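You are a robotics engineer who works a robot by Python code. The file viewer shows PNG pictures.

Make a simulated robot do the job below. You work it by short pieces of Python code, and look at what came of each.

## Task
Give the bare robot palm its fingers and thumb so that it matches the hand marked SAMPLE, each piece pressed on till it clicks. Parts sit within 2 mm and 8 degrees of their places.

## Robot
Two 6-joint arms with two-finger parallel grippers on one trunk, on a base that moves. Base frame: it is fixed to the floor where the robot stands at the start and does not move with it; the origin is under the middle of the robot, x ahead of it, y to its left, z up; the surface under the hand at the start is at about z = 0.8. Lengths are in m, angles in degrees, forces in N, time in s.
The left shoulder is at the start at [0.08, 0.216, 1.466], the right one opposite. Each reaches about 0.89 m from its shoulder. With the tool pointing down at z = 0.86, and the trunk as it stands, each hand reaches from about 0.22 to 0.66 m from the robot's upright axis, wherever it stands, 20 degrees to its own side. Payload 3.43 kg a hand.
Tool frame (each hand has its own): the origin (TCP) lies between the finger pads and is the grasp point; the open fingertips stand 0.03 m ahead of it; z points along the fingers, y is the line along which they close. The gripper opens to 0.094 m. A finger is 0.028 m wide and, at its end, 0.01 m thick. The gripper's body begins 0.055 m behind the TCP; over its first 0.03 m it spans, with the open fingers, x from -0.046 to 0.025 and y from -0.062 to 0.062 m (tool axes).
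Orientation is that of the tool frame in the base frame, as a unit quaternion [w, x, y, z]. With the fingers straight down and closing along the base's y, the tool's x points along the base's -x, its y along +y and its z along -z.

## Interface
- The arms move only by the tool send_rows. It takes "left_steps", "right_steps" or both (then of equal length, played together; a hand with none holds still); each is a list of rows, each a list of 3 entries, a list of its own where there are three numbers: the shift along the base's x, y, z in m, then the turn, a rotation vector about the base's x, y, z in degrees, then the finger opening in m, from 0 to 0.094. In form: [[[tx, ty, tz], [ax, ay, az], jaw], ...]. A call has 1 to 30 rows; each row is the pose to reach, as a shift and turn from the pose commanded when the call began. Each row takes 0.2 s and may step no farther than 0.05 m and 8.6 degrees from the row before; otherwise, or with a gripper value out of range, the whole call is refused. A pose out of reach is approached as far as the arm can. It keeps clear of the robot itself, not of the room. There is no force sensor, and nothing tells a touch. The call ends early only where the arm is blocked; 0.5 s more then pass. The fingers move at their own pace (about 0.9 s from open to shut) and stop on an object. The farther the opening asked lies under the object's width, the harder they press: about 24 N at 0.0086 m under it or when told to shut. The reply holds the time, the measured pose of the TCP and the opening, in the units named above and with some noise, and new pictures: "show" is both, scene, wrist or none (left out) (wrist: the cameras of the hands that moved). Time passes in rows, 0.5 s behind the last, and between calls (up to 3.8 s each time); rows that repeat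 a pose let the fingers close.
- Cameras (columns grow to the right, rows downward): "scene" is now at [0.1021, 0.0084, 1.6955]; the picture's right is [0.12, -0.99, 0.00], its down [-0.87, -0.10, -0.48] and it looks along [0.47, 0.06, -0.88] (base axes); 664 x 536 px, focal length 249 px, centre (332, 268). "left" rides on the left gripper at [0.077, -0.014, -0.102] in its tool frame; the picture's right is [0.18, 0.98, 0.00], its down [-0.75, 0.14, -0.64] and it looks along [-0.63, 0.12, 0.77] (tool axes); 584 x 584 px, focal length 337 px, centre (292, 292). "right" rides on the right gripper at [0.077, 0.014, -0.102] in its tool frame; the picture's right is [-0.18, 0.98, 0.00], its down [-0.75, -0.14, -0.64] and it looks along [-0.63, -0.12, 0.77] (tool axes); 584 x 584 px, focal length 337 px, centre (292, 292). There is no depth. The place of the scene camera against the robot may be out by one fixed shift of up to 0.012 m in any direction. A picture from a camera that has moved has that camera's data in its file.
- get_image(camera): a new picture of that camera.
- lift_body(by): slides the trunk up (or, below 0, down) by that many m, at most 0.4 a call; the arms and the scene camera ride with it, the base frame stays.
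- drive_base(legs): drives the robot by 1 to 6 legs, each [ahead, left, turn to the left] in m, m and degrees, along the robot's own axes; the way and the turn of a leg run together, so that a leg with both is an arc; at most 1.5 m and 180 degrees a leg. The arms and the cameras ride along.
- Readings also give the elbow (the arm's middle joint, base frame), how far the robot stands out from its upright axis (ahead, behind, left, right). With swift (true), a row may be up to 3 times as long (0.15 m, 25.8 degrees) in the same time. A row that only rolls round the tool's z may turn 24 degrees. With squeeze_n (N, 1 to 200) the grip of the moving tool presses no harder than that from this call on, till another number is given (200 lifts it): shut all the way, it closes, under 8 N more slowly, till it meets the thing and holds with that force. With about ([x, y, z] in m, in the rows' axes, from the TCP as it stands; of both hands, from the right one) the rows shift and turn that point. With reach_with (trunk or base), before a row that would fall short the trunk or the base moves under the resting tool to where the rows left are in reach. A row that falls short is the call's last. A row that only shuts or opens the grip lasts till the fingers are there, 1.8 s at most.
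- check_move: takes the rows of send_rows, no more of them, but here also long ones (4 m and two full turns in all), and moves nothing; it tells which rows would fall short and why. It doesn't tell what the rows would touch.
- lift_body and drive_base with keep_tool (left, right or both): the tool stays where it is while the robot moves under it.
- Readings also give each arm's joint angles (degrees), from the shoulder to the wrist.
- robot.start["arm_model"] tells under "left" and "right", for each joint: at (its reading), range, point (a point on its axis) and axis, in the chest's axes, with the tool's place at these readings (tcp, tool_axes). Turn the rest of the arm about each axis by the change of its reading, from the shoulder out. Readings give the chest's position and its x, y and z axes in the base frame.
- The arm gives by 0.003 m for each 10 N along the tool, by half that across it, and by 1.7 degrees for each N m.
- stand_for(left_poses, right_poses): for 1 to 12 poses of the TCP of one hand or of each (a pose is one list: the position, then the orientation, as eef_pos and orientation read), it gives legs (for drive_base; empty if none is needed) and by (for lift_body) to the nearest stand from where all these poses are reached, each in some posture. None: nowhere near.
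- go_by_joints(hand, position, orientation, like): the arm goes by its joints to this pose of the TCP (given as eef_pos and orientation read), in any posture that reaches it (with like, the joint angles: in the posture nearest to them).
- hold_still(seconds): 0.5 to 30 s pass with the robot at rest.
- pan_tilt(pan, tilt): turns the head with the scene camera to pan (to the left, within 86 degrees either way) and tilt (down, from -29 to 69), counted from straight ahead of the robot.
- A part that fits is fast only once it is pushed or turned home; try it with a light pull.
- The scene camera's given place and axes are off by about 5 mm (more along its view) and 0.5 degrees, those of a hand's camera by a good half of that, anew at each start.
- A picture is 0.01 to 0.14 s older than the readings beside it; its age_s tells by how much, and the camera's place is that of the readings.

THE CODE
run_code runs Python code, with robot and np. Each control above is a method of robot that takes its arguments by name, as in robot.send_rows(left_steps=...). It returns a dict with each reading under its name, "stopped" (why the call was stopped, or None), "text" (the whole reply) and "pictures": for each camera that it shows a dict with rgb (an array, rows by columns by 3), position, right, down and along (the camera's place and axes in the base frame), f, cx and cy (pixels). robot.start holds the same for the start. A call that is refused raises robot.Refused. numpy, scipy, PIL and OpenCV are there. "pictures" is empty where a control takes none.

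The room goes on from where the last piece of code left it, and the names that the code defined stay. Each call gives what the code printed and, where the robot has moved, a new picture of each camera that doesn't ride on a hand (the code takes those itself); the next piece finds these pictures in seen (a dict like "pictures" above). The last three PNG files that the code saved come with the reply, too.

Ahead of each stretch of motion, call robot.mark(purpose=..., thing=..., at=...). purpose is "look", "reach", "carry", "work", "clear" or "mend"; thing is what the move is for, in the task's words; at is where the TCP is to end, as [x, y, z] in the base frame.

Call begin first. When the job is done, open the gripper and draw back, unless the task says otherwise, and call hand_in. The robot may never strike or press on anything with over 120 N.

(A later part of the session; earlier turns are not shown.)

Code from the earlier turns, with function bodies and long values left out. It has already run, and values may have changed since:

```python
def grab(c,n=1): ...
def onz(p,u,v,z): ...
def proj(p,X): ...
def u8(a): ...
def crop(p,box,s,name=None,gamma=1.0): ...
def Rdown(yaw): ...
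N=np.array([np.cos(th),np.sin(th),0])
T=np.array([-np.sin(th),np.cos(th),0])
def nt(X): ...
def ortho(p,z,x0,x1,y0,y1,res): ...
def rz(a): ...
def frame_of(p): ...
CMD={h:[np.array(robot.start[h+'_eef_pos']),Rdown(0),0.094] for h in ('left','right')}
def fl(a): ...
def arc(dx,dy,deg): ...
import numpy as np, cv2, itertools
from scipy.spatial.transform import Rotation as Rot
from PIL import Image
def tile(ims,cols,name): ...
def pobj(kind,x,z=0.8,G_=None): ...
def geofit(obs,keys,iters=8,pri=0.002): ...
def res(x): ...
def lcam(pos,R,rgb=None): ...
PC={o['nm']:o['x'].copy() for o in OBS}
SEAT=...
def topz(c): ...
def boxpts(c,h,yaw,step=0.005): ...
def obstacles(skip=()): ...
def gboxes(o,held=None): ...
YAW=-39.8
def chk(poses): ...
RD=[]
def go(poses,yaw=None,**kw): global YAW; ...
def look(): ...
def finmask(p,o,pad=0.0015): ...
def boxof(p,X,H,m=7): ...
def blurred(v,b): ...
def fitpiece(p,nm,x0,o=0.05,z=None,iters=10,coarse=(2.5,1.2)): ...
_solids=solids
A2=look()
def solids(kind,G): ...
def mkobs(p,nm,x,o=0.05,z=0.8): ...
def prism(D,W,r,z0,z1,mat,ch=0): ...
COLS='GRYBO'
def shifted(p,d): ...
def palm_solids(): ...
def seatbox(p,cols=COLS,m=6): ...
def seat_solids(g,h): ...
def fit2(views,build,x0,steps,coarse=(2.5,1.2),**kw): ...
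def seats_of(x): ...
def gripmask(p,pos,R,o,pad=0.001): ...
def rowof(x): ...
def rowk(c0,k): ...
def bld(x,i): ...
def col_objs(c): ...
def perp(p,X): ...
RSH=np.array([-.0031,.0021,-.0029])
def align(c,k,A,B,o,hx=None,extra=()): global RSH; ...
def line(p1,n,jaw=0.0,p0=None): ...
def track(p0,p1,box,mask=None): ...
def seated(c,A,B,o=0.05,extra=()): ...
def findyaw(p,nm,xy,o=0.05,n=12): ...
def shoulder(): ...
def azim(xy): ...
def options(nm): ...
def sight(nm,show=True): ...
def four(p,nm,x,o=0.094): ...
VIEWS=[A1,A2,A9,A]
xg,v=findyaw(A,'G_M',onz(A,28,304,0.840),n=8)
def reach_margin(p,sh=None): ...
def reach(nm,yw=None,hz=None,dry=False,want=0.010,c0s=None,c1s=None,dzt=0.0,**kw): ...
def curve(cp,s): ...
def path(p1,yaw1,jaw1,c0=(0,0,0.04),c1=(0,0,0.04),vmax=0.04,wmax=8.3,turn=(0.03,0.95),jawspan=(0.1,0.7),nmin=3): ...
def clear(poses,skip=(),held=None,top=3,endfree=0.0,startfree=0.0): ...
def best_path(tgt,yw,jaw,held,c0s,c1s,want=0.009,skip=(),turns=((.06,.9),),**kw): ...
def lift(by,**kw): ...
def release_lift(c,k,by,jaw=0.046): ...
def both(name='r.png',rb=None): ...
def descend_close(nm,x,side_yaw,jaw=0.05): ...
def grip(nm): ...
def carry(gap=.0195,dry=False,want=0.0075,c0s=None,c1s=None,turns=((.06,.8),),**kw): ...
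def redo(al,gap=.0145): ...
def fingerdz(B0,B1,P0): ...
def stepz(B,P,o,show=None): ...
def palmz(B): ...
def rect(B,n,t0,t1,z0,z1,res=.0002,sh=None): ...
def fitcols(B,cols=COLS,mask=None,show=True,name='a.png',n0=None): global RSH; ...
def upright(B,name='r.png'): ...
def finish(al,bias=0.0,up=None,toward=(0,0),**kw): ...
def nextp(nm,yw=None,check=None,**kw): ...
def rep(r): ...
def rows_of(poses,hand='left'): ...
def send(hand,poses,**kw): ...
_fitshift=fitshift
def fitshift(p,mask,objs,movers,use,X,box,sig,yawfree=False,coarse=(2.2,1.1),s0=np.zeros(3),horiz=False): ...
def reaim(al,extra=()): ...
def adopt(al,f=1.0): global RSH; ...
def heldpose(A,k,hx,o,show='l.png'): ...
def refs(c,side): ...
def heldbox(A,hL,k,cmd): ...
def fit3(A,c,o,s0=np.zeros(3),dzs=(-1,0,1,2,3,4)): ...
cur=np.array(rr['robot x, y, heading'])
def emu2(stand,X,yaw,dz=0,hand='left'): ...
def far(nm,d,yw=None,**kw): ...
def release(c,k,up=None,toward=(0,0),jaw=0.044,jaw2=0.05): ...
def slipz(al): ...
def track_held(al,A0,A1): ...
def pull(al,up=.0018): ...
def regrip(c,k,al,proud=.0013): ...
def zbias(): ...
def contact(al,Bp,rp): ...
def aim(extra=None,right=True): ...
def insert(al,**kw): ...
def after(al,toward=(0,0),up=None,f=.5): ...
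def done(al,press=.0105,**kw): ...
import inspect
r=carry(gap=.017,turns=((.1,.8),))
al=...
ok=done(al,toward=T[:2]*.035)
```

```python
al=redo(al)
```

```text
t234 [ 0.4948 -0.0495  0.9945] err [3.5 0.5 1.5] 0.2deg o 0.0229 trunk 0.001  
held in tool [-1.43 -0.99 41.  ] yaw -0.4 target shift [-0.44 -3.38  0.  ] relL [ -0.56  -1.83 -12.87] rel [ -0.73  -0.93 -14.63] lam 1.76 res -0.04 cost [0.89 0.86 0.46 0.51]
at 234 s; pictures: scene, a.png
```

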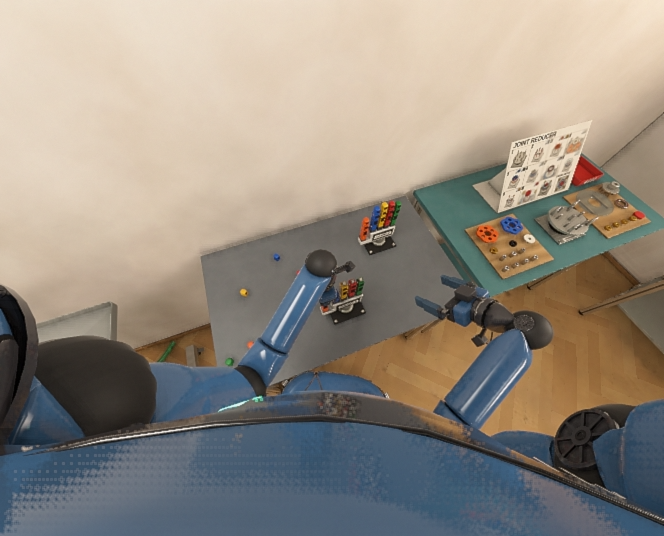

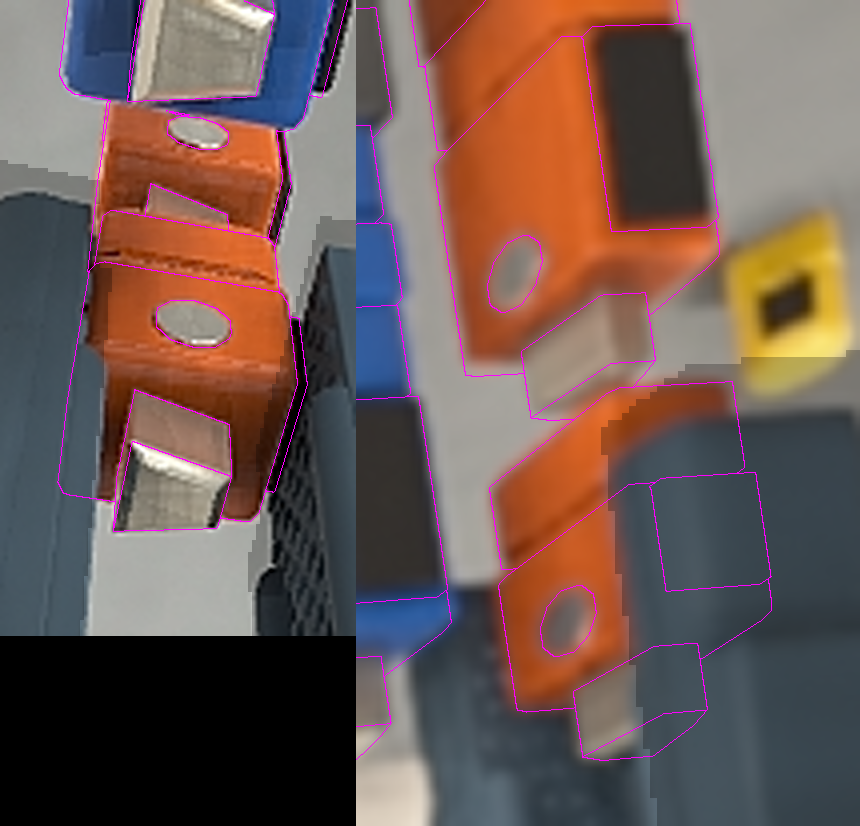

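```python
ok=done(al,press=.0115,toward=T[:2]*.035); print(ok)
```

```text
using rel [ -0.73  -0.93 -14.63] turn 0.0
t236 [ 0.4939 -0.0503  0.9683] err [ 2.1 -0.5 13.1] 0.4deg o 0.0229 trunk 0.001  
pressed: reading - seat 2.3 mm, slid 0.7 mm, sideways 0.1 px, q 0.99
contact vs aim (mm): camera -0.2 (q 0.99) reading 0.8 -> 0.2
t236 [ 0.4939 -0.0503  0.9817] err [ 2.5 -0.4 -0.3] 0.4deg o 0.0232 trunk 0.001  
pressed by 10.9 mm; pulled: rose 0.0 mm, slid 0.0 mm q 1.00
HOLDS
map shift [-0.3 -1.2  0. ]
clear [('colO', (0.0083, 'fin-1', 0)), ('colB', (0.0123, 'fin-1', 0))] tips over top 0.019 every row is in reach
t238 [ 0.5015 -0.0161  1.0196] err [4.  0.5 1.1] 0.2deg o 0.05 trunk 0.001  
O dz mm [-1.63 -0.25 -0.32] dt -0.69 cost 0.43
top joint: -0.07 mm over the one below
True
at 238 s; pictures: scene, r.png
```

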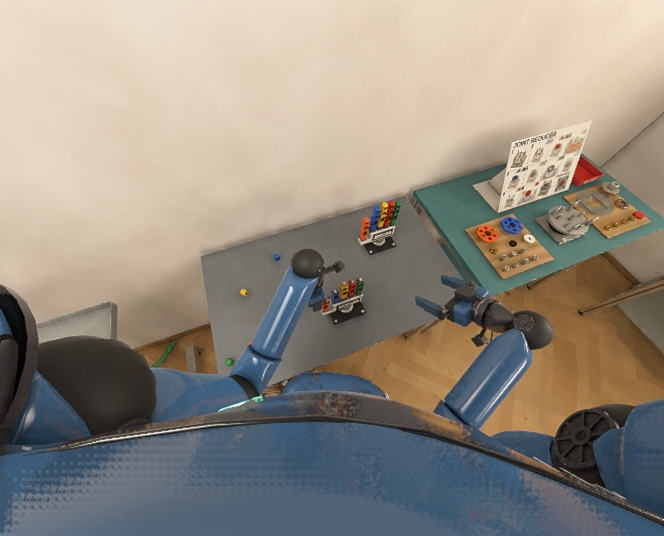

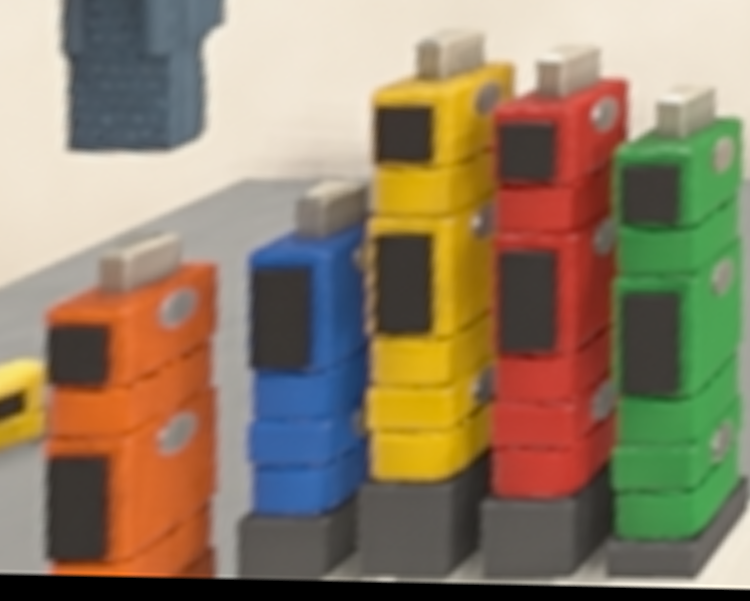

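```python
r=RD[-1][4]; print(r['robot x, y, heading'],cur, shoulder())
cur=[0.1503,0.1478,-39.8] if 'cur' not in globals() else cur
B=grab('right',3); print(B['position'],B['along'],B['down'],B['right'])
print(nt(B['position']))
Image.fromarray(u8(B['rgb'])).save('r.png')
def stand_of(S,h): 
    b=np.array(S)-rz(h).apply([.0797,.2156,0])[:2]; return [b[0],b[1],h]
print('now O_T',emu2(cur,np.r_[PC['O_T'][:2],.837],82.8))
for S in ((.285,.32),(.275,.32),(.265,.32),(.255,.31)):
  for h in (-40,-30,-22,-15):
    st=stand_of(S,h)
    print(S,h,np.round(st,3),[emu2(st,np.r_[PC[nm][:2],z],y) for nm,z,y in (('B_M',.841,7),('G_T',.837,45),('O_T',.837,82.8))])
```

```text
[0.1503, 0.1478, -39.8] [  0.1503   0.1478 -39.8   ] [0.34821809 0.26331827 1.50709203]
[ 0.1687 -0.2812  1.1145] [ 0.9986 -0.041   0.0335] [-0.04   -0.1701  0.9846] [0.0347 0.9846 0.1715]
[ 0.22585459 -0.23774532  1.1145    ]
now O_T row 1: the arm would meet the robot's body; sh
(0.285, 0.32) -40 [  0.085   0.206 -40.   ] ["row 1: the arm would meet the robot's body; sh", "row 1: the arm would meet the robot's body; sh", 'ok']
(0.285, 0.32) -30 [  0.108   0.173 -30.   ] ["row 1: the arm would meet the robot's body; sh", 'ok', 'ok']
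(0.285, 0.32) -22 [  0.13   0.15 -22.  ] ["row 1: the arm would meet the robot's body; sh", 'ok', 'ok']
(0.285, 0.32) -15 [  0.152   0.132 -15.   ] ["row 1: the arm would meet the robot's body; sh", 'ok', 'ok']
(0.275, 0.32) -40 [  0.075   0.206 -40.   ] ["row 1: the arm would meet the robot's body; sh", 'ok', 'ok']
(0.275, 0.32) -30 [  0.098   0.173 -30.   ] ["row 1: the arm would meet the robot's body; sh", 'ok', 'ok']
(0.275, 0.32) -22 [  0.12   0.15 -22.  ] ["row 1: the arm would meet the robot's body; sh", 'ok', 'ok']
(0.275, 0.32) -15 [  0.142   0.132 -15.   ] ["row 1: the arm would meet the robot's body; sh", 'ok', 'ok']
(0.265, 0.32) -40 [  0.065   0.206 -40.   ] ["row 1: the arm would meet the robot's body; sh", 'ok', 'ok']
(0.265, 0.32) -30 [  0.088   0.173 -30.   ] ["row 1: the arm would meet the robot's body; sh", 'ok', 'ok']
(0.265, 0.32) -22 [  0.11   0.15 -22.  ] ["row 1: the arm would meet the robot's body; sh", 'ok', 'ok']
(0.265, 0.32) -15 [  0.132   0.132 -15.   ] ['ok', 'ok', 'ok']
(0.255, 0.31) -40 [  0.055   0.196 -40.   ] ["row 1: the arm would meet the robot's body; sh", 'ok', 'ok']
(0.255, 0.31) -30 [  0.078   0.163 -30.   ] ["row 1: the arm would meet the robot's body; sh", 'ok', 'ok']
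(0.255, 0.31) -22 [  0.1    0.14 -22.  ] ["row 1: the arm would meet the robot's body; sh", 'ok', 'ok']
(0.255, 0.31) -15 [  0.122   0.122 -15.   ] ['ok', 'ok', 'ok']
at 238 s; pictures: scene, r.png
```

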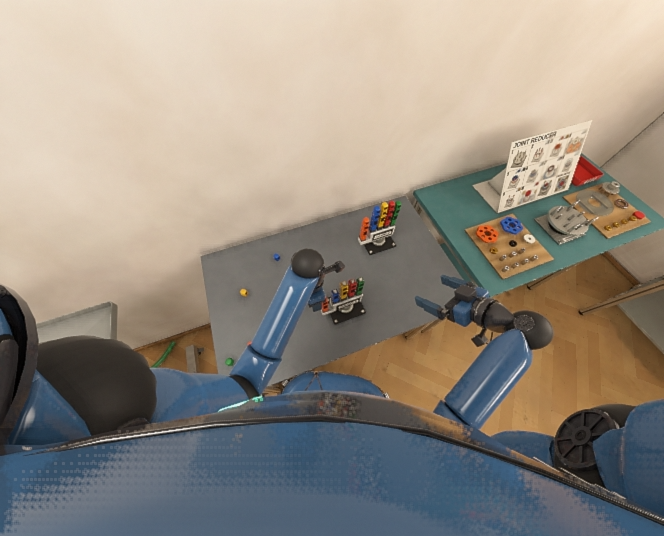

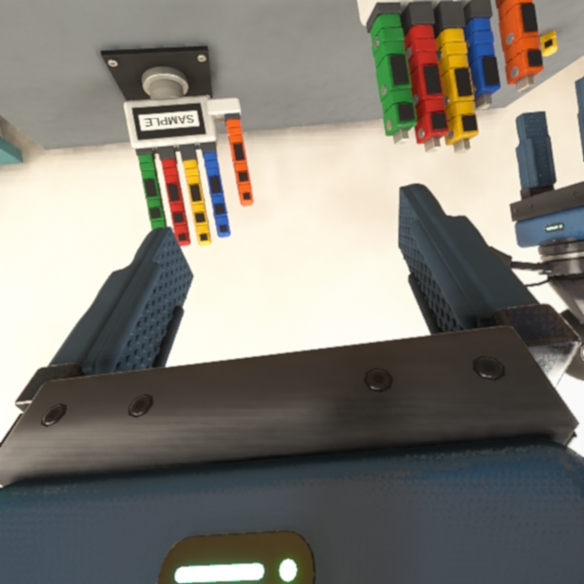

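```python
S0=robot.start['pictures']['scene']; S=grab('scene',3)
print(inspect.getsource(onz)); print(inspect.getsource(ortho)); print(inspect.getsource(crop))
tile([u8(S0['rgb']),np.array(crop(S,(0,230,420,430),2.2,None,.8))],2,'s.png')
print(robot.start['text'][:1500])
for S_ in ((.25,.39),(.27,.39),(.27,.40),(.28,.41),(.28,.42),(.29,.43),(.24,.36),(.25,.37),(.26,.38)):
  for h in (-40,-35,-30):
    st=stand_of(S_,h)
    print(S_,h,np.round(st,3),[emu2(st,np.r_[PC[nm][:2],z],y)[:2] for nm,z,y in (('B_M',.841,7),('G_T',.837,45),('O_T',.837,82.8))],'rG %.3f rB %.3f'%(np.hypot(*(SEAT['G'][:2]-S_)),np.hypot(*(SEAT['B'][:2]-S_))))
```

```text
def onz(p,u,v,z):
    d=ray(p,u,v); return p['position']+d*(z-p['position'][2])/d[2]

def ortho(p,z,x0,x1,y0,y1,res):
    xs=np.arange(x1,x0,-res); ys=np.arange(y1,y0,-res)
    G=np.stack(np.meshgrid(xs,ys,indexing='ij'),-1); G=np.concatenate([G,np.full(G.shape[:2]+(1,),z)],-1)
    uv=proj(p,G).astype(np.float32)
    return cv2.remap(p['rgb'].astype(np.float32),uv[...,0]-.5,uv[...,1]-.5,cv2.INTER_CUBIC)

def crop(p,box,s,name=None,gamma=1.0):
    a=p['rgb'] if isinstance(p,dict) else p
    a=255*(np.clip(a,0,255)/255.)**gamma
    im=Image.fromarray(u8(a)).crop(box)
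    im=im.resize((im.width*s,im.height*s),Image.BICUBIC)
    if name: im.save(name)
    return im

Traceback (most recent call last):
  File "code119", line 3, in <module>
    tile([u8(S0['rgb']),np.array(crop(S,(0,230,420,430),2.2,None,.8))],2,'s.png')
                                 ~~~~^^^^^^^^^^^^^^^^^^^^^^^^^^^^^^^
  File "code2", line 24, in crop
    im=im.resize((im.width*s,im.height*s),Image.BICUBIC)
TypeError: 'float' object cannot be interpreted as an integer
at 238 s; pictures: none, as the robot has not moved
```

```python
tile([u8(S0['rgb']),np.array(crop(S,(0,230,420,430),2,None,.8))],2,'s.png')
print(robot.start['text'][:1500])
for S_ in ((.25,.39),(.27,.39),(.27,.40),(.28,.41),(.28,.42),(.29,.43),(.24,.36),(.25,.37),(.26,.38)):
  for h in (-40,-35,-30):
    st=stand_of(S_,h)
    print(S_,h,np.round(st,3),[emu2(st,np.r_[PC[nm][:2],z],y)[:2] for nm,z,y in (('B_M',.841,7),('G_T',.837,45),('O_T',.837,82.8))],'rG %.3f rB %.3f'%(np.hypot(*(SEAT['G'][:2]-S_)),np.hypot(*(SEAT['B'][:2]-S_))))
```

```text
time: 0.0
left_eef_pos: [0.5596, 0.1998, 0.9997]
left_orientation: [0.0, 0.0, 1.0, 0.0]
left_opening: 0.0939
left_joint angles: [-1.9, 21.2, 0.0, 87.0, 0.0, -108.2, 1.9]
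left_elbow: [0.2429, 0.2087, 1.1401]
right_eef_pos: [0.4417, -0.1323, 0.9993]
right_orientation: [0.0, 0.0, 1.0, 0.001]
right_opening: 0.094
right_joint angles: [-13.1, 4.7, 0.0, 109.7, 0.0, -114.4, 13.1]
right_elbow: [0.1444, -0.2016, 1.1048]
trunk travel left (down, up): [-0.797, 0.043]
robot x, y, heading: [0.0028, 0.0029, -0.0]
stands out: [0.605, 0.332, 0.305, 0.304]
chest position: [0.0009, 0.0007, 1.4663]
chest axes: [[1.0, 0.0, -0.0002], [0.0, 1.0, 0.0], [0.0002, 0.0, 1.0]]
head pan, tilt: [6.7, 61.6]
(0.25, 0.39) -40 [  0.05    0.276 -40.   ] ['ro', 'ok', 'ok'] rG 0.608 rB 0.537
(0.25, 0.39) -35 [  0.061   0.259 -35.   ] ['ok', 'ok', 'ok'] rG 0.608 rB 0.537
(0.25, 0.39) -30 [  0.073   0.243 -30.   ] ['ok', 'ok', 'ok'] rG 0.608 rB 0.537
(0.27, 0.39) -40 [  0.07    0.276 -40.   ] ['ro', 'ok', 'ok'] rG 0.601 rB 0.529
(0.27, 0.39) -35 [  0.081   0.259 -35.   ] ['ok', 'ok', 'ok'] rG 0.601 rB 0.529
(0.27, 0.39) -30 [  0.093   0.243 -30.   ] ['ok', 'ok', 'ok'] rG 0.601 rB 0.529
(0.27, 0.4) -40 [  0.07    0.286 -40.   ] ['ro', 'ok', 'ok'] rG 0.610 rB 0.538
(0.27, 0.4) -35 [  0.081   0.269 -35.   ] ['ok', 'ok', 'ok'] rG 0.610 rB 0.538
(0.27, 0.4) -30 [  0.093   0.253 -30.   ] ['ok', 'ok', 'ok'] rG 0.610 rB 0.538
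(0.28, 0.41) -40 [  0.08    0.296 -40.   ] ['ok', 'ok', 'ok'] rG 0.617 rB 0.543
(0.28, 0.41) -35 [  0.091   0.279 -35.   ] ['ok', 'ok', 'ok'] rG 0.617 rB 0.543
(0.28, 0.41) -30 [  0.103   0.263 -30.   ] ['ok', 'ok', 'ok'] rG 0.617 rB 0.543
(0.28, 0.42) -40 [  0.08    0.306 -40.   ] ['ok', 'ok', 'ok'] rG 0.626 rB 0.552
(0.28, 0.42) -35 [  0.091   0.289 -35.   ] ['ok', 'ok', 'ok'] rG 0.626 rB 0.552
(0.28, 0.42) -30 [  0.103   0.273 -30.   ] ['ok', 'ok', 'ok'] rG 0.626 rB 0.552
(0.29, 0.43) -40 [  0.09    0.316 -40.   ] ['ok', 'ok', 'ok'] rG 0.633 rB 0.558
(0.29, 0.43) -35 [  0.101   0.299 -35.   ] ['ok', 'ok', 'ok'] rG 0.633 rB 0.558
(0.29, 0.43) -30 [  0.113   0.283 -30.   ] ['ok', 'ok', 'ok'] rG 0.633 rB 0.558
(0.24, 0.36) -40 [  0.04    0.246 -40.   ] ['ro', 'ok', 'ok'] rG 0.584 rB 0.516
(0.24, 0.36) -35 [  0.051   0.229 -35.   ] ['ro', 'ok', 'ok'] rG 0.584 rB 0.516
(0.24, 0.36) -30 [  0.063   0.213 -30.   ] ['ok', 'ok', 'ok'] rG 0.584 rB 0.516
(0.25, 0.37) -40 [  0.05    0.256 -40.   ] ['ro', 'ok', 'ok'] rG 0.589 rB 0.520
(0.25, 0.37) -35 [  0.061   0.239 -35.   ] ['ro', 'ok', 'ok'] rG 0.589 rB 0.520
(0.25, 0.37) -30 [  0.073   0.223 -30.   ] ['ok', 'ok', 'ok'] rG 0.589 rB 0.520
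(0.26, 0.38) -40 [  0.06    0.266 -40.   ] ['ro', 'ok', 'ok'] rG 0.595 rB 0.524
(0.26, 0.38) -35 [  0.071   0.249 -35.   ] ['ro', 'ok', 'ok'] rG 0.595 rB 0.524
(0.26, 0.38) -30 [  0.083   0.233 -30.   ] ['ok', 'ok', 'ok'] rG 0.595 rB 0.524
at 238 s; pictures: scene, s.png
```

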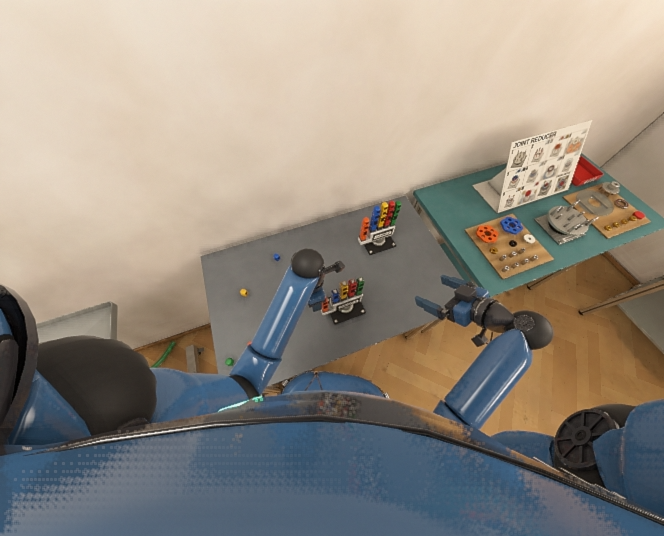

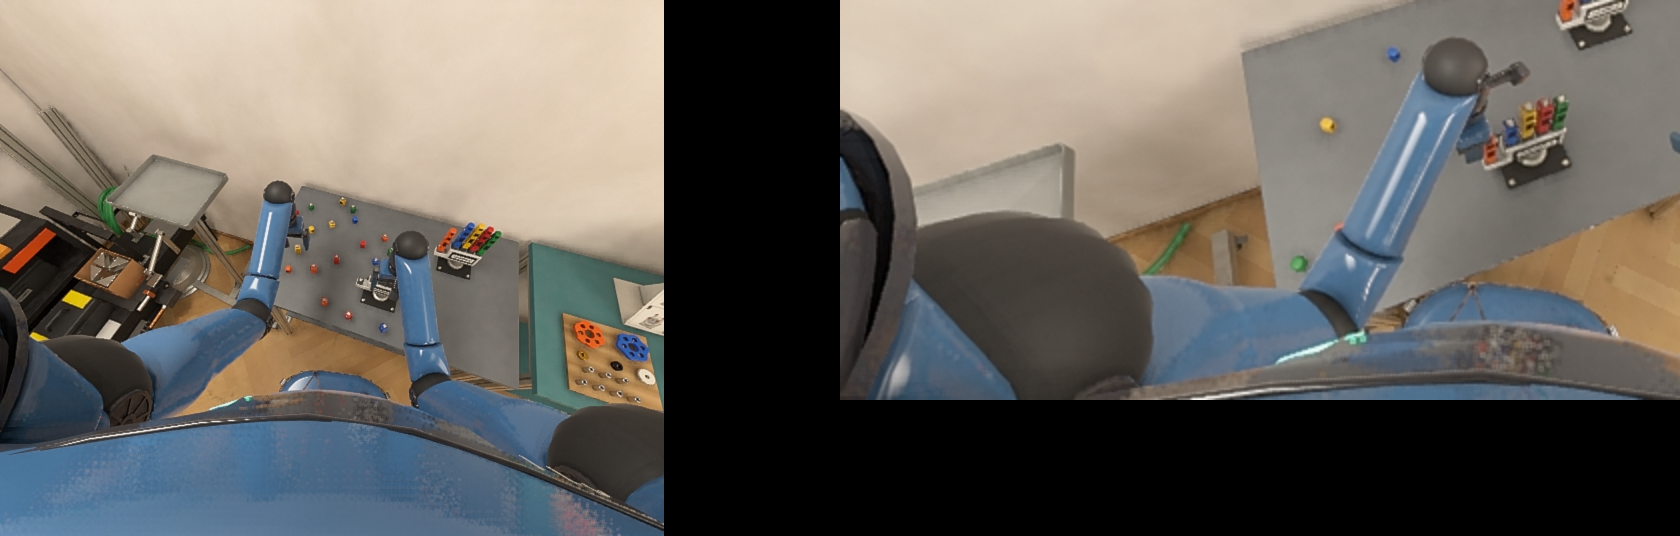

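```python
from PIL import ImageDraw
def floor(p,z,name):
    x0,x1,y0,y1,res_=-.3,1.3,-.8,1.5,.0025
    im=Image.fromarray(u8(ortho(p,z,x0,x1,y0,y1,res_))); d=ImageDraw.Draw(im)
    f=lambda x,y:((y1-y)/res_,(x1-x)/res_)
    for (x,y),col in (((0,0),'white'),((.15,.148),'yellow'),((.08,.262),'magenta'),((.155,.225),'lime')):
        a=f(x+.335,y+.335); b=f(x-.335,y-.335); d.ellipse([a,b],outline=col)
    for g in np.arange(-.2,1.3,.2): d.text(f(g,1.48),'%.1f'%g,fill='red')
    for g in np.arange(-.6,1.5,.2): d.text(f(1.28,g),'%.1f'%g,fill='red')
    return np.array(im)
tile([floor(S0,0.0,''),floor(S,0.0,'')],2,'s.png')
print(onz(S0,278,305,.8),onz(S0,301,186,.8),onz(S0,518,387,.8), nt(onz(S0,278,305,.8)),nt(onz(S0,518,387,.8)))
```

```text
[0.40060553 0.24917572 0.8       ] [1.02519203 0.27162256 0.8       ] [ 0.21592952 -0.58699428  0.8       ] [0.33677469 0.33038786 0.8       ] [ 0.33850274 -0.52593131  0.8       ]
at 238 s; pictures: s.png
```

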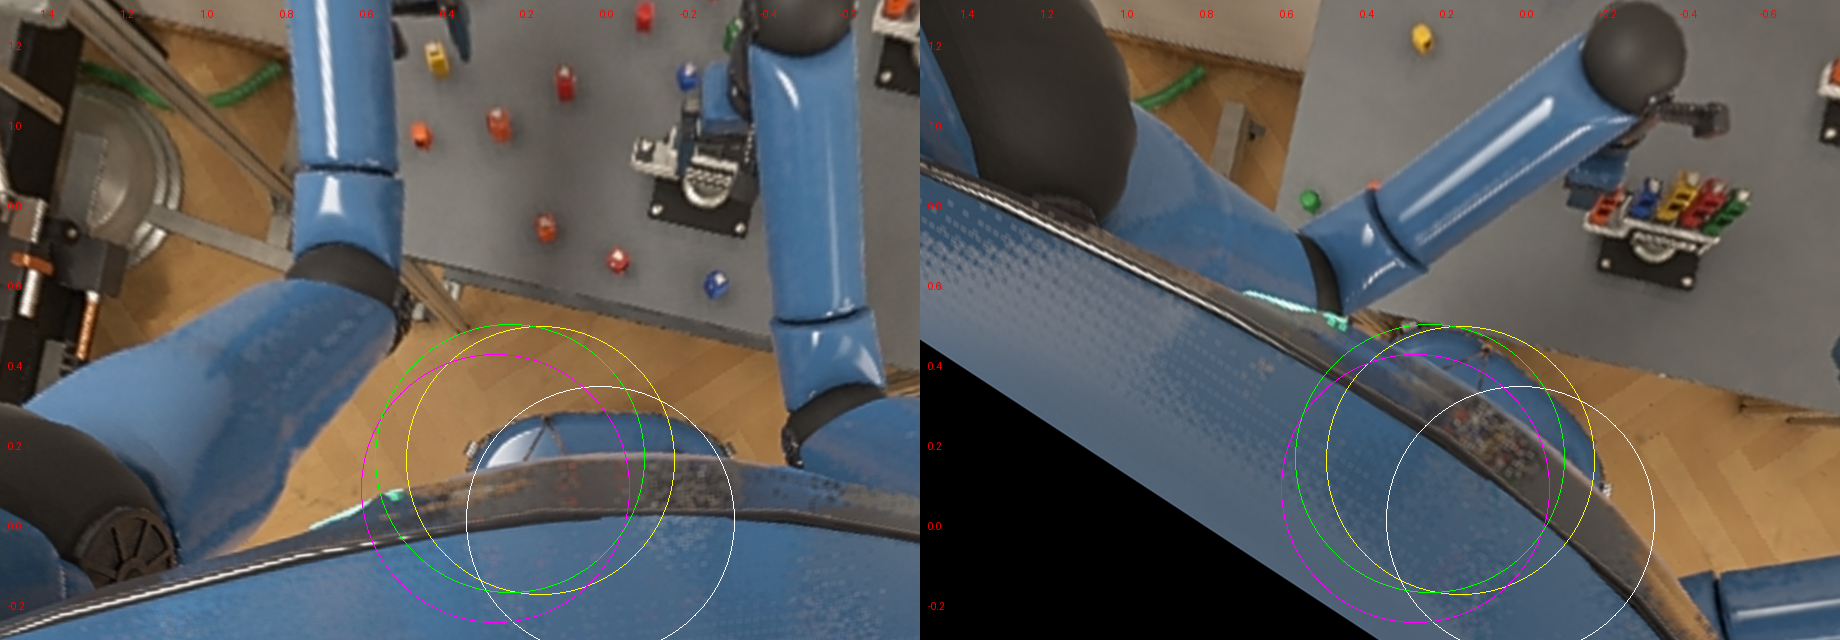

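```python
S=grab('scene',8); A=look()
tile([np.array(crop(S0,(255,295,400,410),5,None,.8)),np.array(crop(S,(240,340,410,410),5,None,.8)),u8(A['rgb'])],2,'s.png')
for z in (0,.1,.2,.3): print(z,onz(S0,280,388,z).round(3),onz(S0,389,393,z).round(3),'leg',onz(S0,291,334,z).round(3))
```

```text
0 [0.142 0.335 0.   ] [ 0.192 -0.331  0.   ] leg [0.475 0.332 0.   ]
0.1 [0.14  0.316 0.1  ] [ 0.187 -0.311  0.1  ] leg [0.453 0.313 0.1  ]
0.2 [0.138 0.296 0.2  ] [ 0.182 -0.291  0.2  ] leg [0.431 0.294 0.2  ]
0.3 [0.135 0.277 0.3  ] [ 0.176 -0.271  0.3  ] leg [0.409 0.274 0.3  ]
at 238 s; pictures: s.png
```

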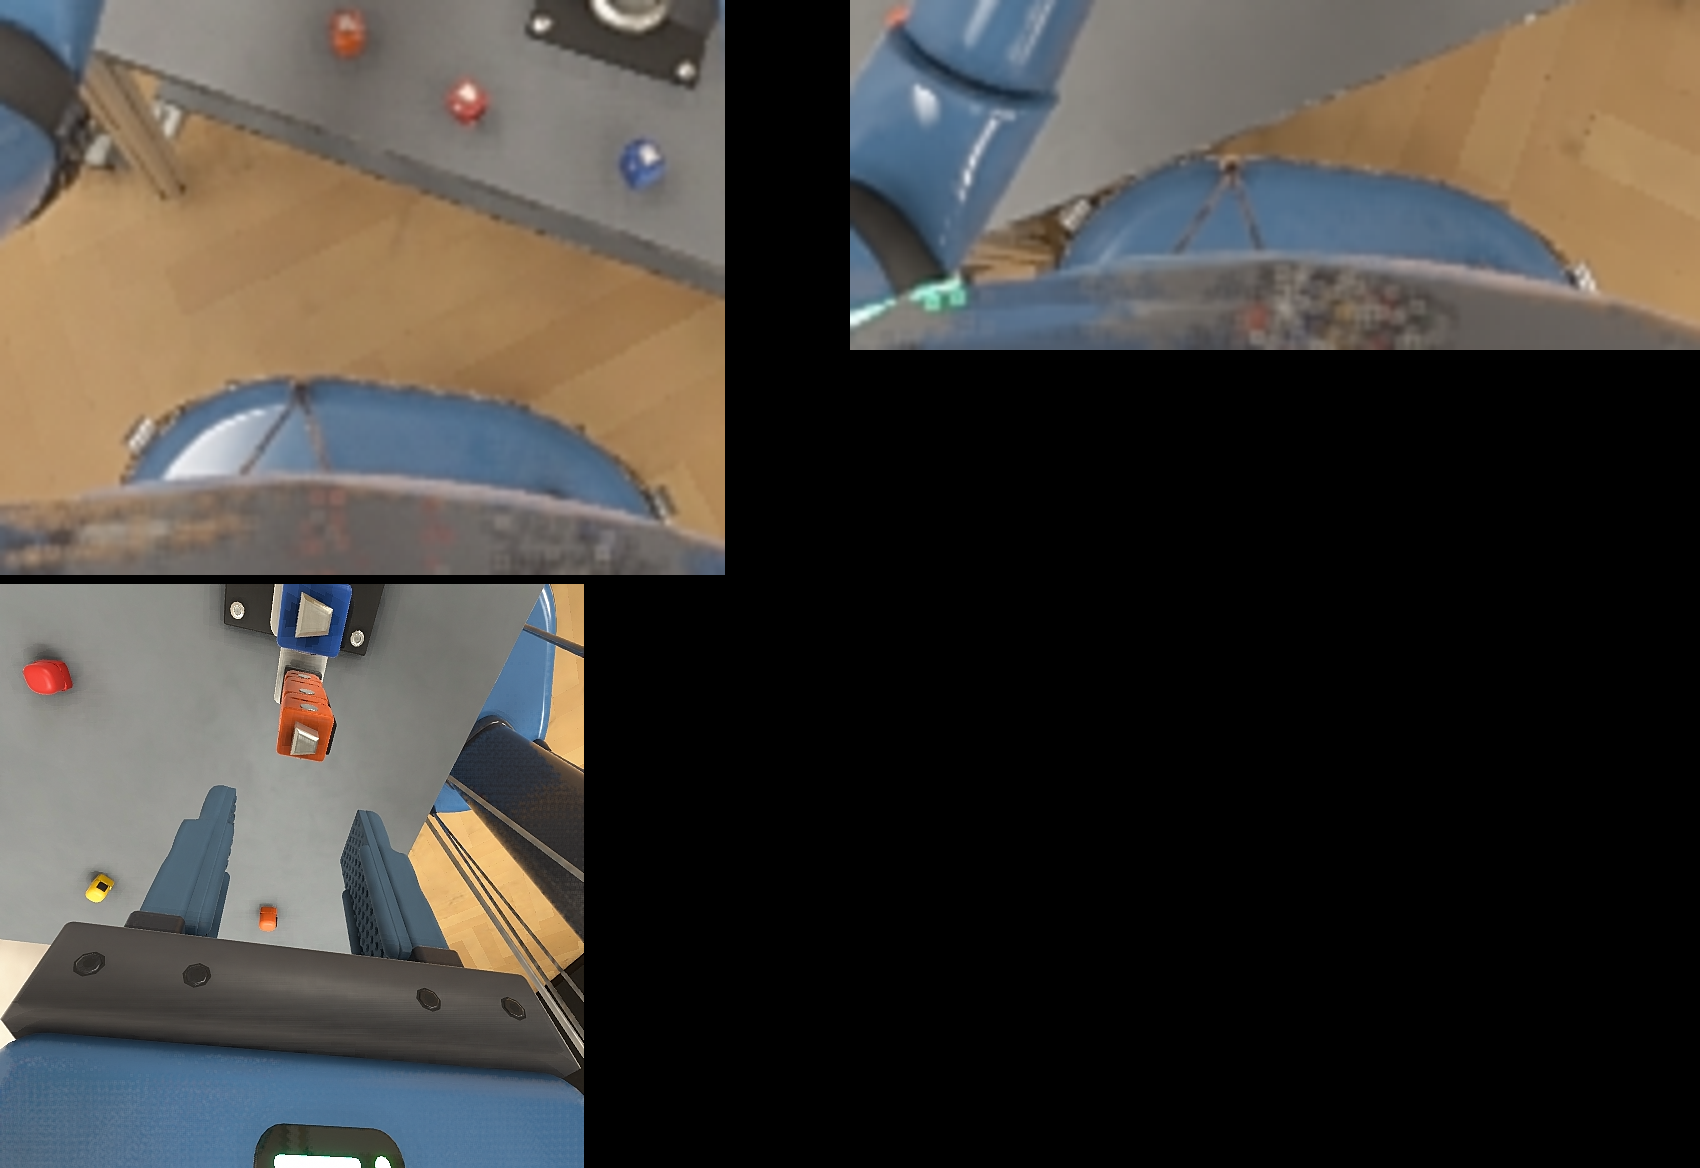

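```python
B=grab('right',4)
def ride(p,st,dz=0):
    R=rz(st[2]-cur[2]); q=dict(p); q['position']=R.apply(p['position']-[cur[0],cur[1],0])+[st[0],st[1],dz]
    for k in('right','down','along'): q[k]=R.apply(p[k])
    return q
def showview(st):
    q=ride(B,st); im=Image.fromarray(u8(B['rgb'])); d=ImageDraw.Draw(im)
    for c in COLS:
        zt=SEAT[c][2]+.0934
        for z0,z1,col in ((SEAT[c][2],zt,'black'),(zt,zt+.03,'magenta'),(zt+.03,zt+.047,'cyan')):
            uv=proj(q,np.array([np.r_[SEAT[c][:2],z]+a*T-N*.011 for a,z in ((-.01,z0),(.01,z0),(.01,z1),(-.01,z1))])); d.polygon([tuple(u) for u in uv],outline=col)
    d.text((10,300),str(np.round(st,3)),fill='red'); return np.array(im)[:330]
C0=stand_of((.25,.378),-30)
tile([showview(s) for s in (C0,stand_of((.255,.385),-33),stand_of((.31,.324),-40),stand_of((.31,.324),-35),stand_of((.31,.324),-30),stand_of((.31,.324),-45))],3,'r.png')
for d in ((0,0,0),(.008,0,0),(0,-.008,0),(0,0,-1),(.008,-.008,-1)):
    st=np.array(C0)+d; print(st.round(3),[emu2(st,np.r_[PC[nm][:2],z],y)[:2] for nm,z,y in (('B_M',.841,7),('G_T',.837,45),('O_T',.837,82.8))])
```

```text
[  0.073   0.231 -30.   ] ['ok', 'ok', 'ok']
[  0.081   0.231 -30.   ] ['ok', 'ok', 'ok']
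[  0.073   0.223 -30.   ] ['ok', 'ok', 'ok']
[  0.073   0.231 -31.   ] ['ok', 'ok', 'ok']
[  0.081   0.223 -31.   ] ['ro', 'ok', 'ok']
at 238 s; pictures: scene, r.png
```

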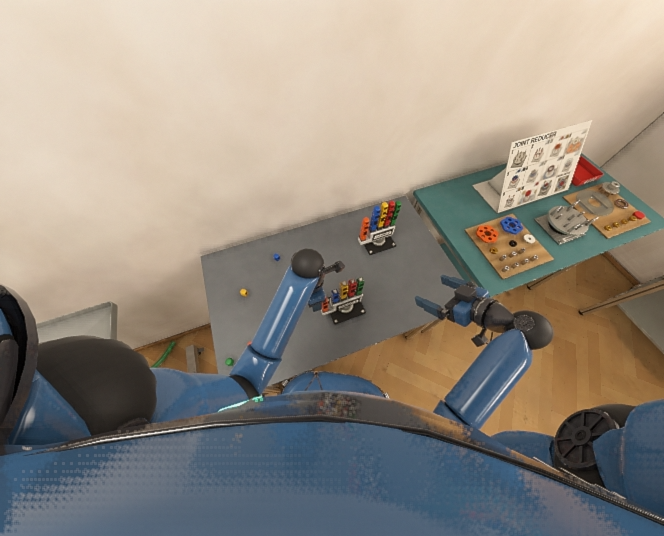

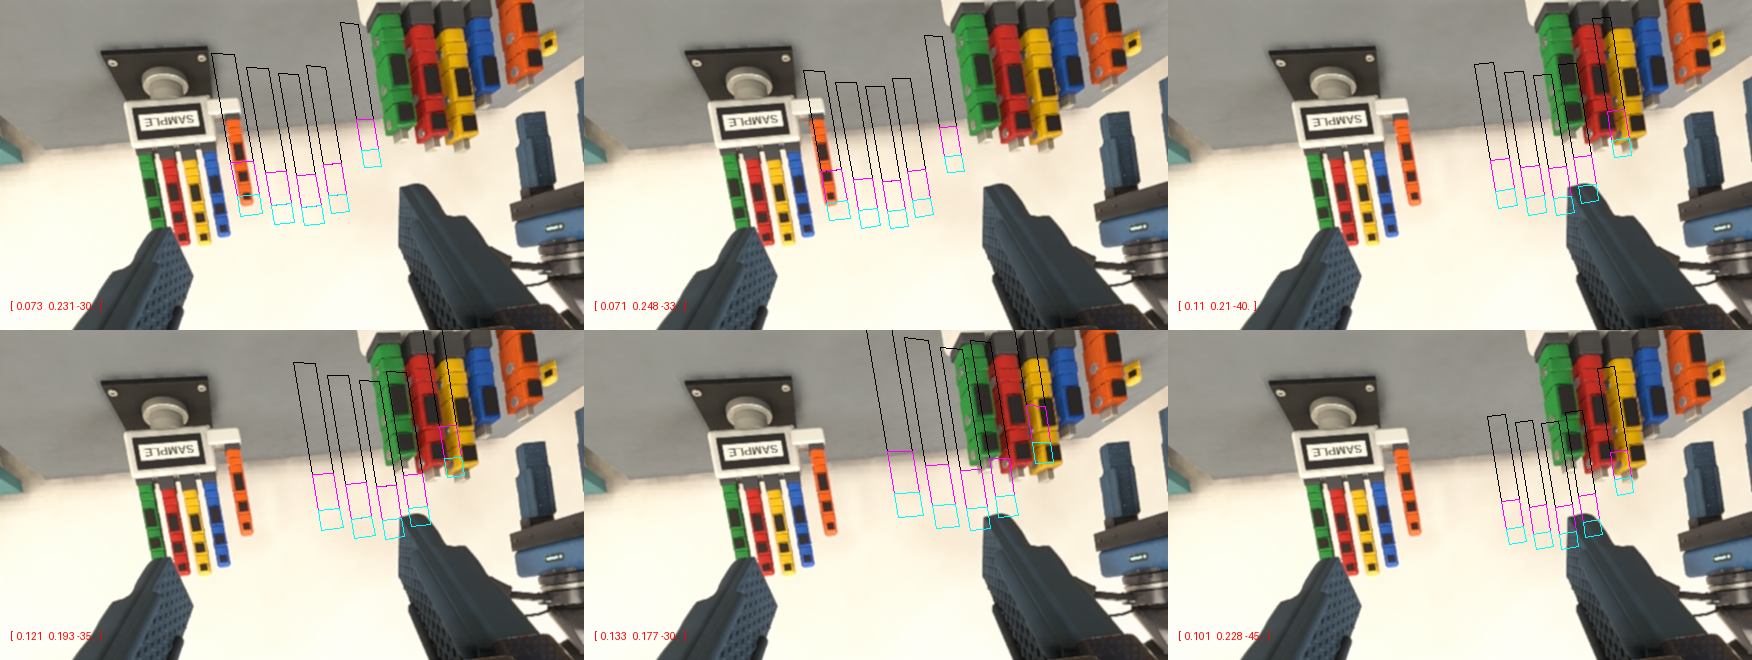

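```python
C0=np.array([0.070,0.235,-30.]); d=rz(-cur[2]).apply([C0[0]-cur[0],C0[1]-cur[1],0]); leg=arc(d[0],d[1],C0[2]-cur[2]); print(leg)
def along(st,leg,s):
    t=np.radians(leg[2]*s); V=np.array([[np.sin(t),-(1-np.cos(t))],[1-np.cos(t),np.sin(t)]])/t if abs(t)>1e-9 else np.eye(2)
    q=rz(st[2]).apply(np.r_[V@(np.array(leg[:2])*s),0]); return np.array([st[0]+q[0],st[1]+q[1],st[2]+leg[2]*s])
def carried(st0,st1,p,R):
    Q=rz(st1[2]-st0[2]); return Q.apply(p-[st0[0],st0[1],0])+[st1[0],st1[1],0],Q*R
ps=[]
for s in np.linspace(0,1,11):
    st=along(cur,leg,s); w=rz(st[2]).apply([.165,.29,0])[:2]+st[:2]
    p,R=carried(cur,st,CMD['left'][0],CMD['left'][1]); ps.append((p,R,.05))
    print(st.round(3),'wheel-leg %.3f centre-leg %.3f'%(np.linalg.norm(w-[.475,.325]),np.linalg.norm(st[:2]-[.475,.325])),p.round(3))
print(clear(ps))
```

```text
[-0.11589053208194945, 0.02560513060134456, 9.799999999999997]
[  0.15    0.148 -39.8  ] wheel-leg 0.061 centre-leg 0.370 [ 0.501 -0.016  1.02 ]
[  0.143   0.157 -38.82 ] wheel-leg 0.050 centre-leg 0.372 [ 4.97e-01 -1.00e-03  1.02e+00]
[  0.135   0.166 -37.84 ] wheel-leg 0.044 centre-leg 0.375 [0.492 0.014 1.02 ]
[  0.128   0.175 -36.86 ] wheel-leg 0.044 centre-leg 0.378 [0.487 0.03  1.02 ]
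[  0.12    0.184 -35.88 ] wheel-leg 0.051 centre-leg 0.382 [0.482 0.045 1.02 ]
[  0.112   0.193 -34.9  ] wheel-leg 0.063 centre-leg 0.386 [0.476 0.06  1.02 ]
[  0.104   0.202 -33.92 ] wheel-leg 0.077 centre-leg 0.391 [0.47  0.075 1.02 ]
[  0.096   0.21  -32.94 ] wheel-leg 0.092 centre-leg 0.396 [0.464 0.089 1.02 ]
[  0.087   0.219 -31.96 ] wheel-leg 0.108 centre-leg 0.402 [0.457 0.104 1.02 ]
[  0.079   0.227 -30.98 ] wheel-leg 0.124 centre-leg 0.408 [0.451 0.119 1.02 ]
[  0.07    0.235 -30.   ] wheel-leg 0.141 centre-leg 0.415 [0.444 0.133 1.02 ]
[('colO', (0.023, 'tip-1', 0)), ('colB', (0.049, 'tip-1', 0)), ('colY', (0.0654, 'cam', 1))]
at 238 s; pictures: none, as the robot has not moved
```

```python
def drive(st,thing):
    global cur,YAW
    st=np.array(st,float); d=rz(-cur[2]).apply([st[0]-cur[0],st[1]-cur[1],0]); a=st[2]-cur[2]
    leg=arc(d[0],d[1],a) if abs(a)>.01 else [float(d[0]),float(d[1]),0.]
    p,R=carried(cur,st,CMD['left'][0],CMD['left'][1])
    robot.mark(purpose='reach',thing=thing,at=fl(p))
    r=robot.drive_base(legs=[leg]); print(r['text']); return r
g=robot.get_image(camera='left'); print([k for k in g])
before=dict(cur=np.array(cur),cmd=(CMD['left'][0].copy(),YAW),L=grab('left',6),R=grab('right',6),S=grab('scene',6))
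rD=drive(C0,'orange tip, blue middle piece and green tip')
```

```text
['stopped', 'text', 'taken', 'pictures']
time: 240.1
left_eef_pos: [0.4453, 0.1315, 1.0212]
left_orientation: [0.001, -0.689, 0.725, -0.001]
left_opening: 0.05
left_joint angles: [-21.0, -4.1, 0.0, 115.7, -0.1, -111.6, 138.4]
left_elbow: [0.255, 0.3722, 1.1411]
right_eef_pos: [0.2873, -0.1672, 1.1161]
right_orientation: [0.439, -0.103, 0.89, 0.064]
right_opening: 0.094
right_joint angles: [34.8, -16.1, 0.0, 129.0, 52.1, -96.4, -64.0]
right_elbow: [0.0035, 0.0669, 1.1502]
trunk travel left (down, up): [-0.839, 0.001]
robot x, y, heading: [0.07, 0.2352, -30.2]
stands out: [0.454, 0.412, 0.378, 0.418]
chest position: [0.0665, 0.2373, 1.506]
chest axes: [[0.8628, -0.5056, 0.0023], [0.5056, 0.8628, -0.0005], [-0.0017, 0.0016, 1.0]]
head pan, tilt: [6.7, 61.6]
at 240 s; pictures: scene
```

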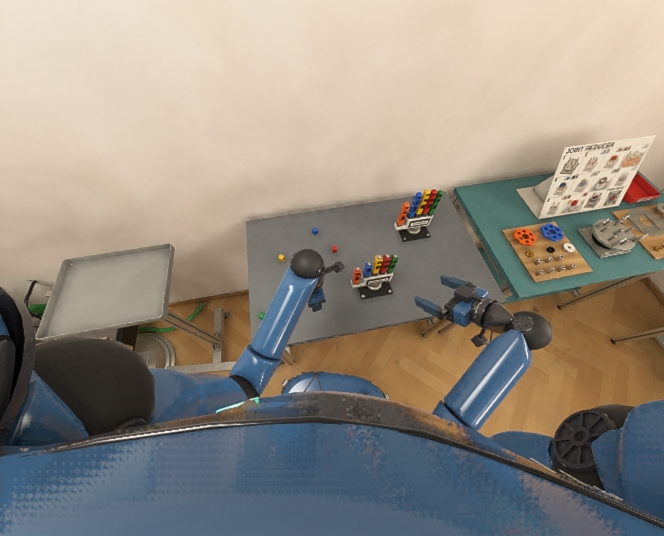

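```python
def resync(before,rD):
    global cur,YAW,RSH
    now=dict(L=grab('left',8),R=grab('right',8),S=grab('scene',8))
    da=[]
    for k in 'LRS':
        Q=Rot.from_matrix(frame_of(now[k])@frame_of(before[k]).T); da.append(Q.as_rotvec(degrees=True)); print(k,da[-1].round(2))
    a=float(np.mean(da,0)[2]); Q=rz(a)
    ts=[now[k]['position']-Q.apply(before[k]['position']) for k in 'LRS']; print((np.array(ts)*1e3).round(1)); t=np.mean(ts,0)
    p=Q.apply(before['cmd'][0])+t*[1,1,0]; YAW=before['cmd'][1]+a
    CMD['left']=[p,Rdown(YAW),CMD['left'][2]]
    c=Q.apply([before['cur'][0],before['cur'][1],0])+t; cur=np.array([c[0],c[1],before['cur'][2]+a]); print('cur',cur.round(4),'YAW',YAW)
    rep(rD); return now
now=resync(before,rD)
B=now['R']; print(fitcols(B)); A=look()
tile([u8(A['rgb']),u8(B['rgb'])],2,'l.png')
```

```text
L [-0.22 -0.18  9.64]
R [ 0.01 -0.11  9.5 ]
S [-0.12 -0.13  9.52]
[[-53.8  65.3   0.1]
 [-53.8  66.4   1.7]
 [-55.5  66.3   0.3]]
cur [  0.0693   0.2367 -30.2444] YAW 86.98563158754064
t240 [0.4428 0.1333 1.0196] err [ 2.5 -1.8  1.6] 0.2deg o 0.05 trunk 0.001  
G dz mm [ 0.6  -0.66 -0.75] dt 0.16 cost 0.18
R dz mm [-0.39 -0.87 -1.17] dt 0.11 cost 0.27
Y dz mm [ 0.1  -0.21 -0.86] dt -0.53 cost 0.42
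B dz mm [ 0.34 -0.45] dt -0.65 cost 0.29
O dz mm [ 0.25 -0.13 -0.27] dt -0.89 cost 0.31
{'G': array([ 0.0006013 , -0.00066106, -0.00075338,  0.0001568 ]), 'R': array([-0.00038957, -0.00087429, -0.00116754,  0.00010923]), 'Y': array([ 0.0001018 , -0.00021418, -0.00085827, -0.00053326]), 'B': array([ 0.00034092, -0.0004486 , -0.00064994]), 'O': array([ 0.00024951, -0.000132  , -0.00026693, -0.00088987])}
at 240 s; pictures: a.png, l.png
```

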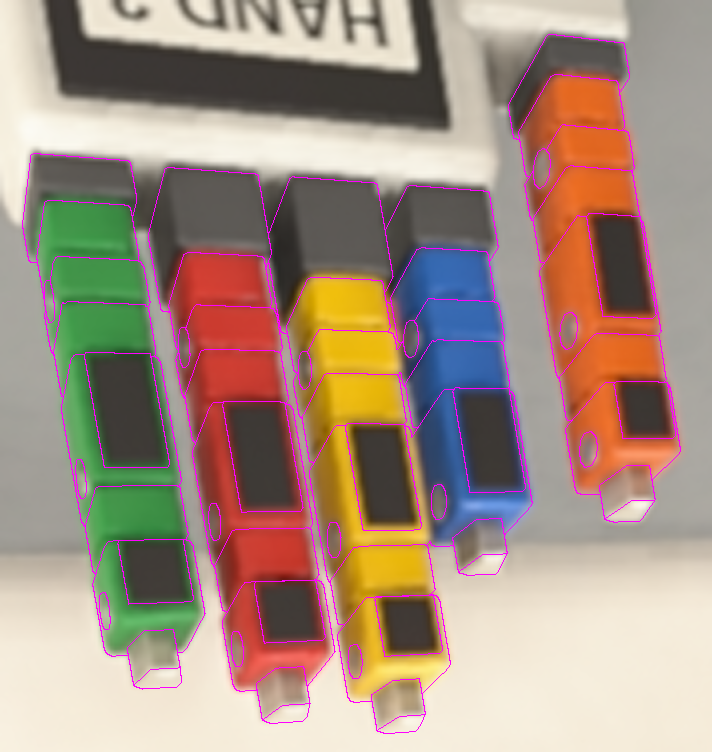

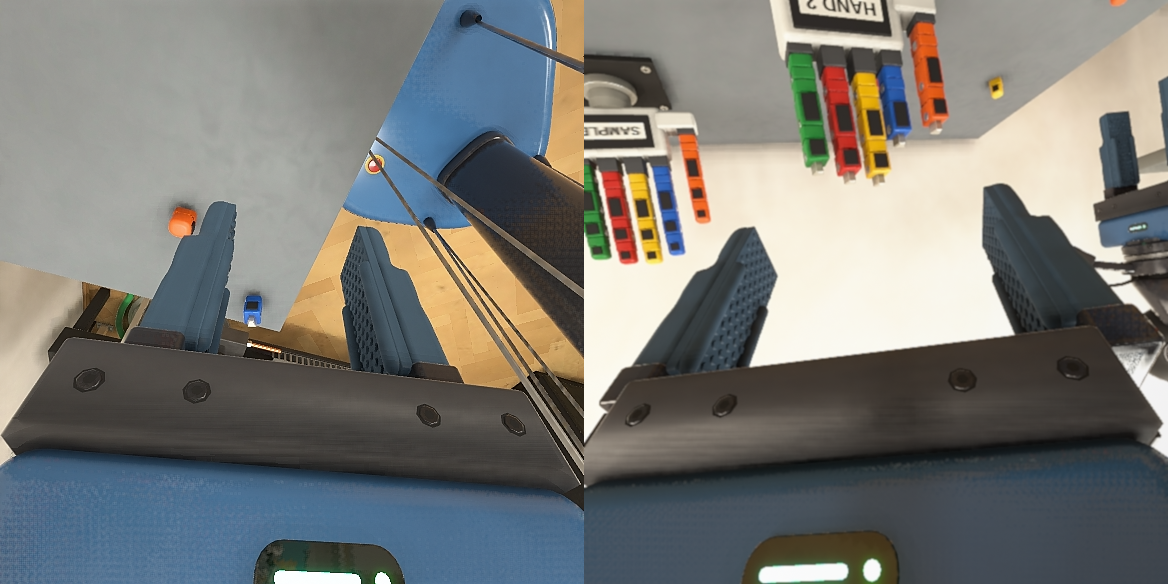

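```python
print(RSH*1e3, shoulder())
ok=nextp('O_T'); print(ok)
```

```text
[-0.06915886 -1.02824111 -1.85750909] [0.24427252 0.38302336 1.50607551]
[(10, -1, 82.8, 110, -4, -5), (190, 1, -97.2, -70, -184, -5)]
7 [('O_T', (0.0173, 'tip-1', 6)), ('G_T', (0.0592, 'tip1', 6)), ('B_M', (0.0835, 'fin1', 6)), ('colO', (0.1333, 'cam', 0))] every row is in reach | grasp: every row is in reach margin 0.110
t242 [0.5421 0.2322 0.872 ] err [ 4.6 -3.6  1. ] 0.2deg o 0.05 trunk 0.001  
O_T [  0.5397   0.2365 171.8896] moved [-2.4  4.3 -0.9] cost 0.37
True
at 242 s; pictures: scene, l.png
```

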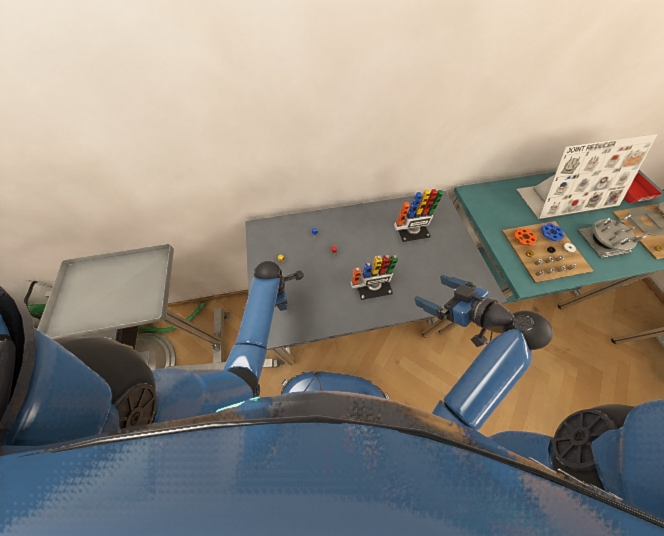

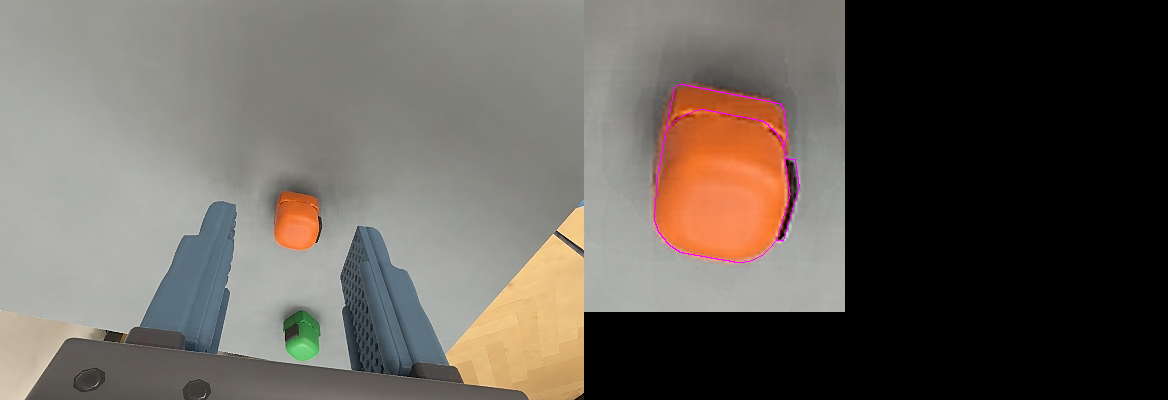

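```python
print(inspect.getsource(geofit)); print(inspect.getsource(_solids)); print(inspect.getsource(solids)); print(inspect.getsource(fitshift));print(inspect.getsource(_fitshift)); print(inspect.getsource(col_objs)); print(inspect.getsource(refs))
A=VIEWS[-1]; A2=grab('left',10); A['rgb']=A2['rgb']
xg,cg,vg=fitpiece(A,'G_T',PC['G_T']+[-.0024,.0043,0]); print(xg,cg)
xo,co,vo=fitpiece(A,'O_T',PC['O_T']); print(xo,co)
tile([vo.outline([pobj('T',xo)],7),vg.outline([pobj('T',xg)],7),np.array(crop(A,[int(v) for v in vo.box],7)),np.array(crop(A,[int(v) for v in vg.box],7))],2,'l.png')
```

```text
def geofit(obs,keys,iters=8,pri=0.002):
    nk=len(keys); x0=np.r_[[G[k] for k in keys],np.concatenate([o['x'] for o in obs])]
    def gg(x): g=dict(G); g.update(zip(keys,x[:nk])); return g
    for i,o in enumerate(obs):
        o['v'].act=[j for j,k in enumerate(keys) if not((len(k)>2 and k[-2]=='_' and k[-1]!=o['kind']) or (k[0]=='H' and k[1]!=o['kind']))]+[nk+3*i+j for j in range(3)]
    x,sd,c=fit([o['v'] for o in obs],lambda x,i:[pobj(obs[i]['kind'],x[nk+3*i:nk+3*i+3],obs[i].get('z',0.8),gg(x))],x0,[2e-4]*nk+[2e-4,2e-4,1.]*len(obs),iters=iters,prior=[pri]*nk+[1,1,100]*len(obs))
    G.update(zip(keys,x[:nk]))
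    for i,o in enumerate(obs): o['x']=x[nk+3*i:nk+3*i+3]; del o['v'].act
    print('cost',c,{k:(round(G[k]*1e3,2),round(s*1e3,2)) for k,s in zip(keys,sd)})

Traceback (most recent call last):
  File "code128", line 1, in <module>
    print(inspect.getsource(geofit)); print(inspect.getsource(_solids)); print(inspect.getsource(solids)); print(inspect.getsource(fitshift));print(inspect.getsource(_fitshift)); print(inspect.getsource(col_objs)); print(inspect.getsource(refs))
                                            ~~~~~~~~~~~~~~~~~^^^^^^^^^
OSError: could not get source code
at 242 s; pictures: none, as the robot has not moved
```

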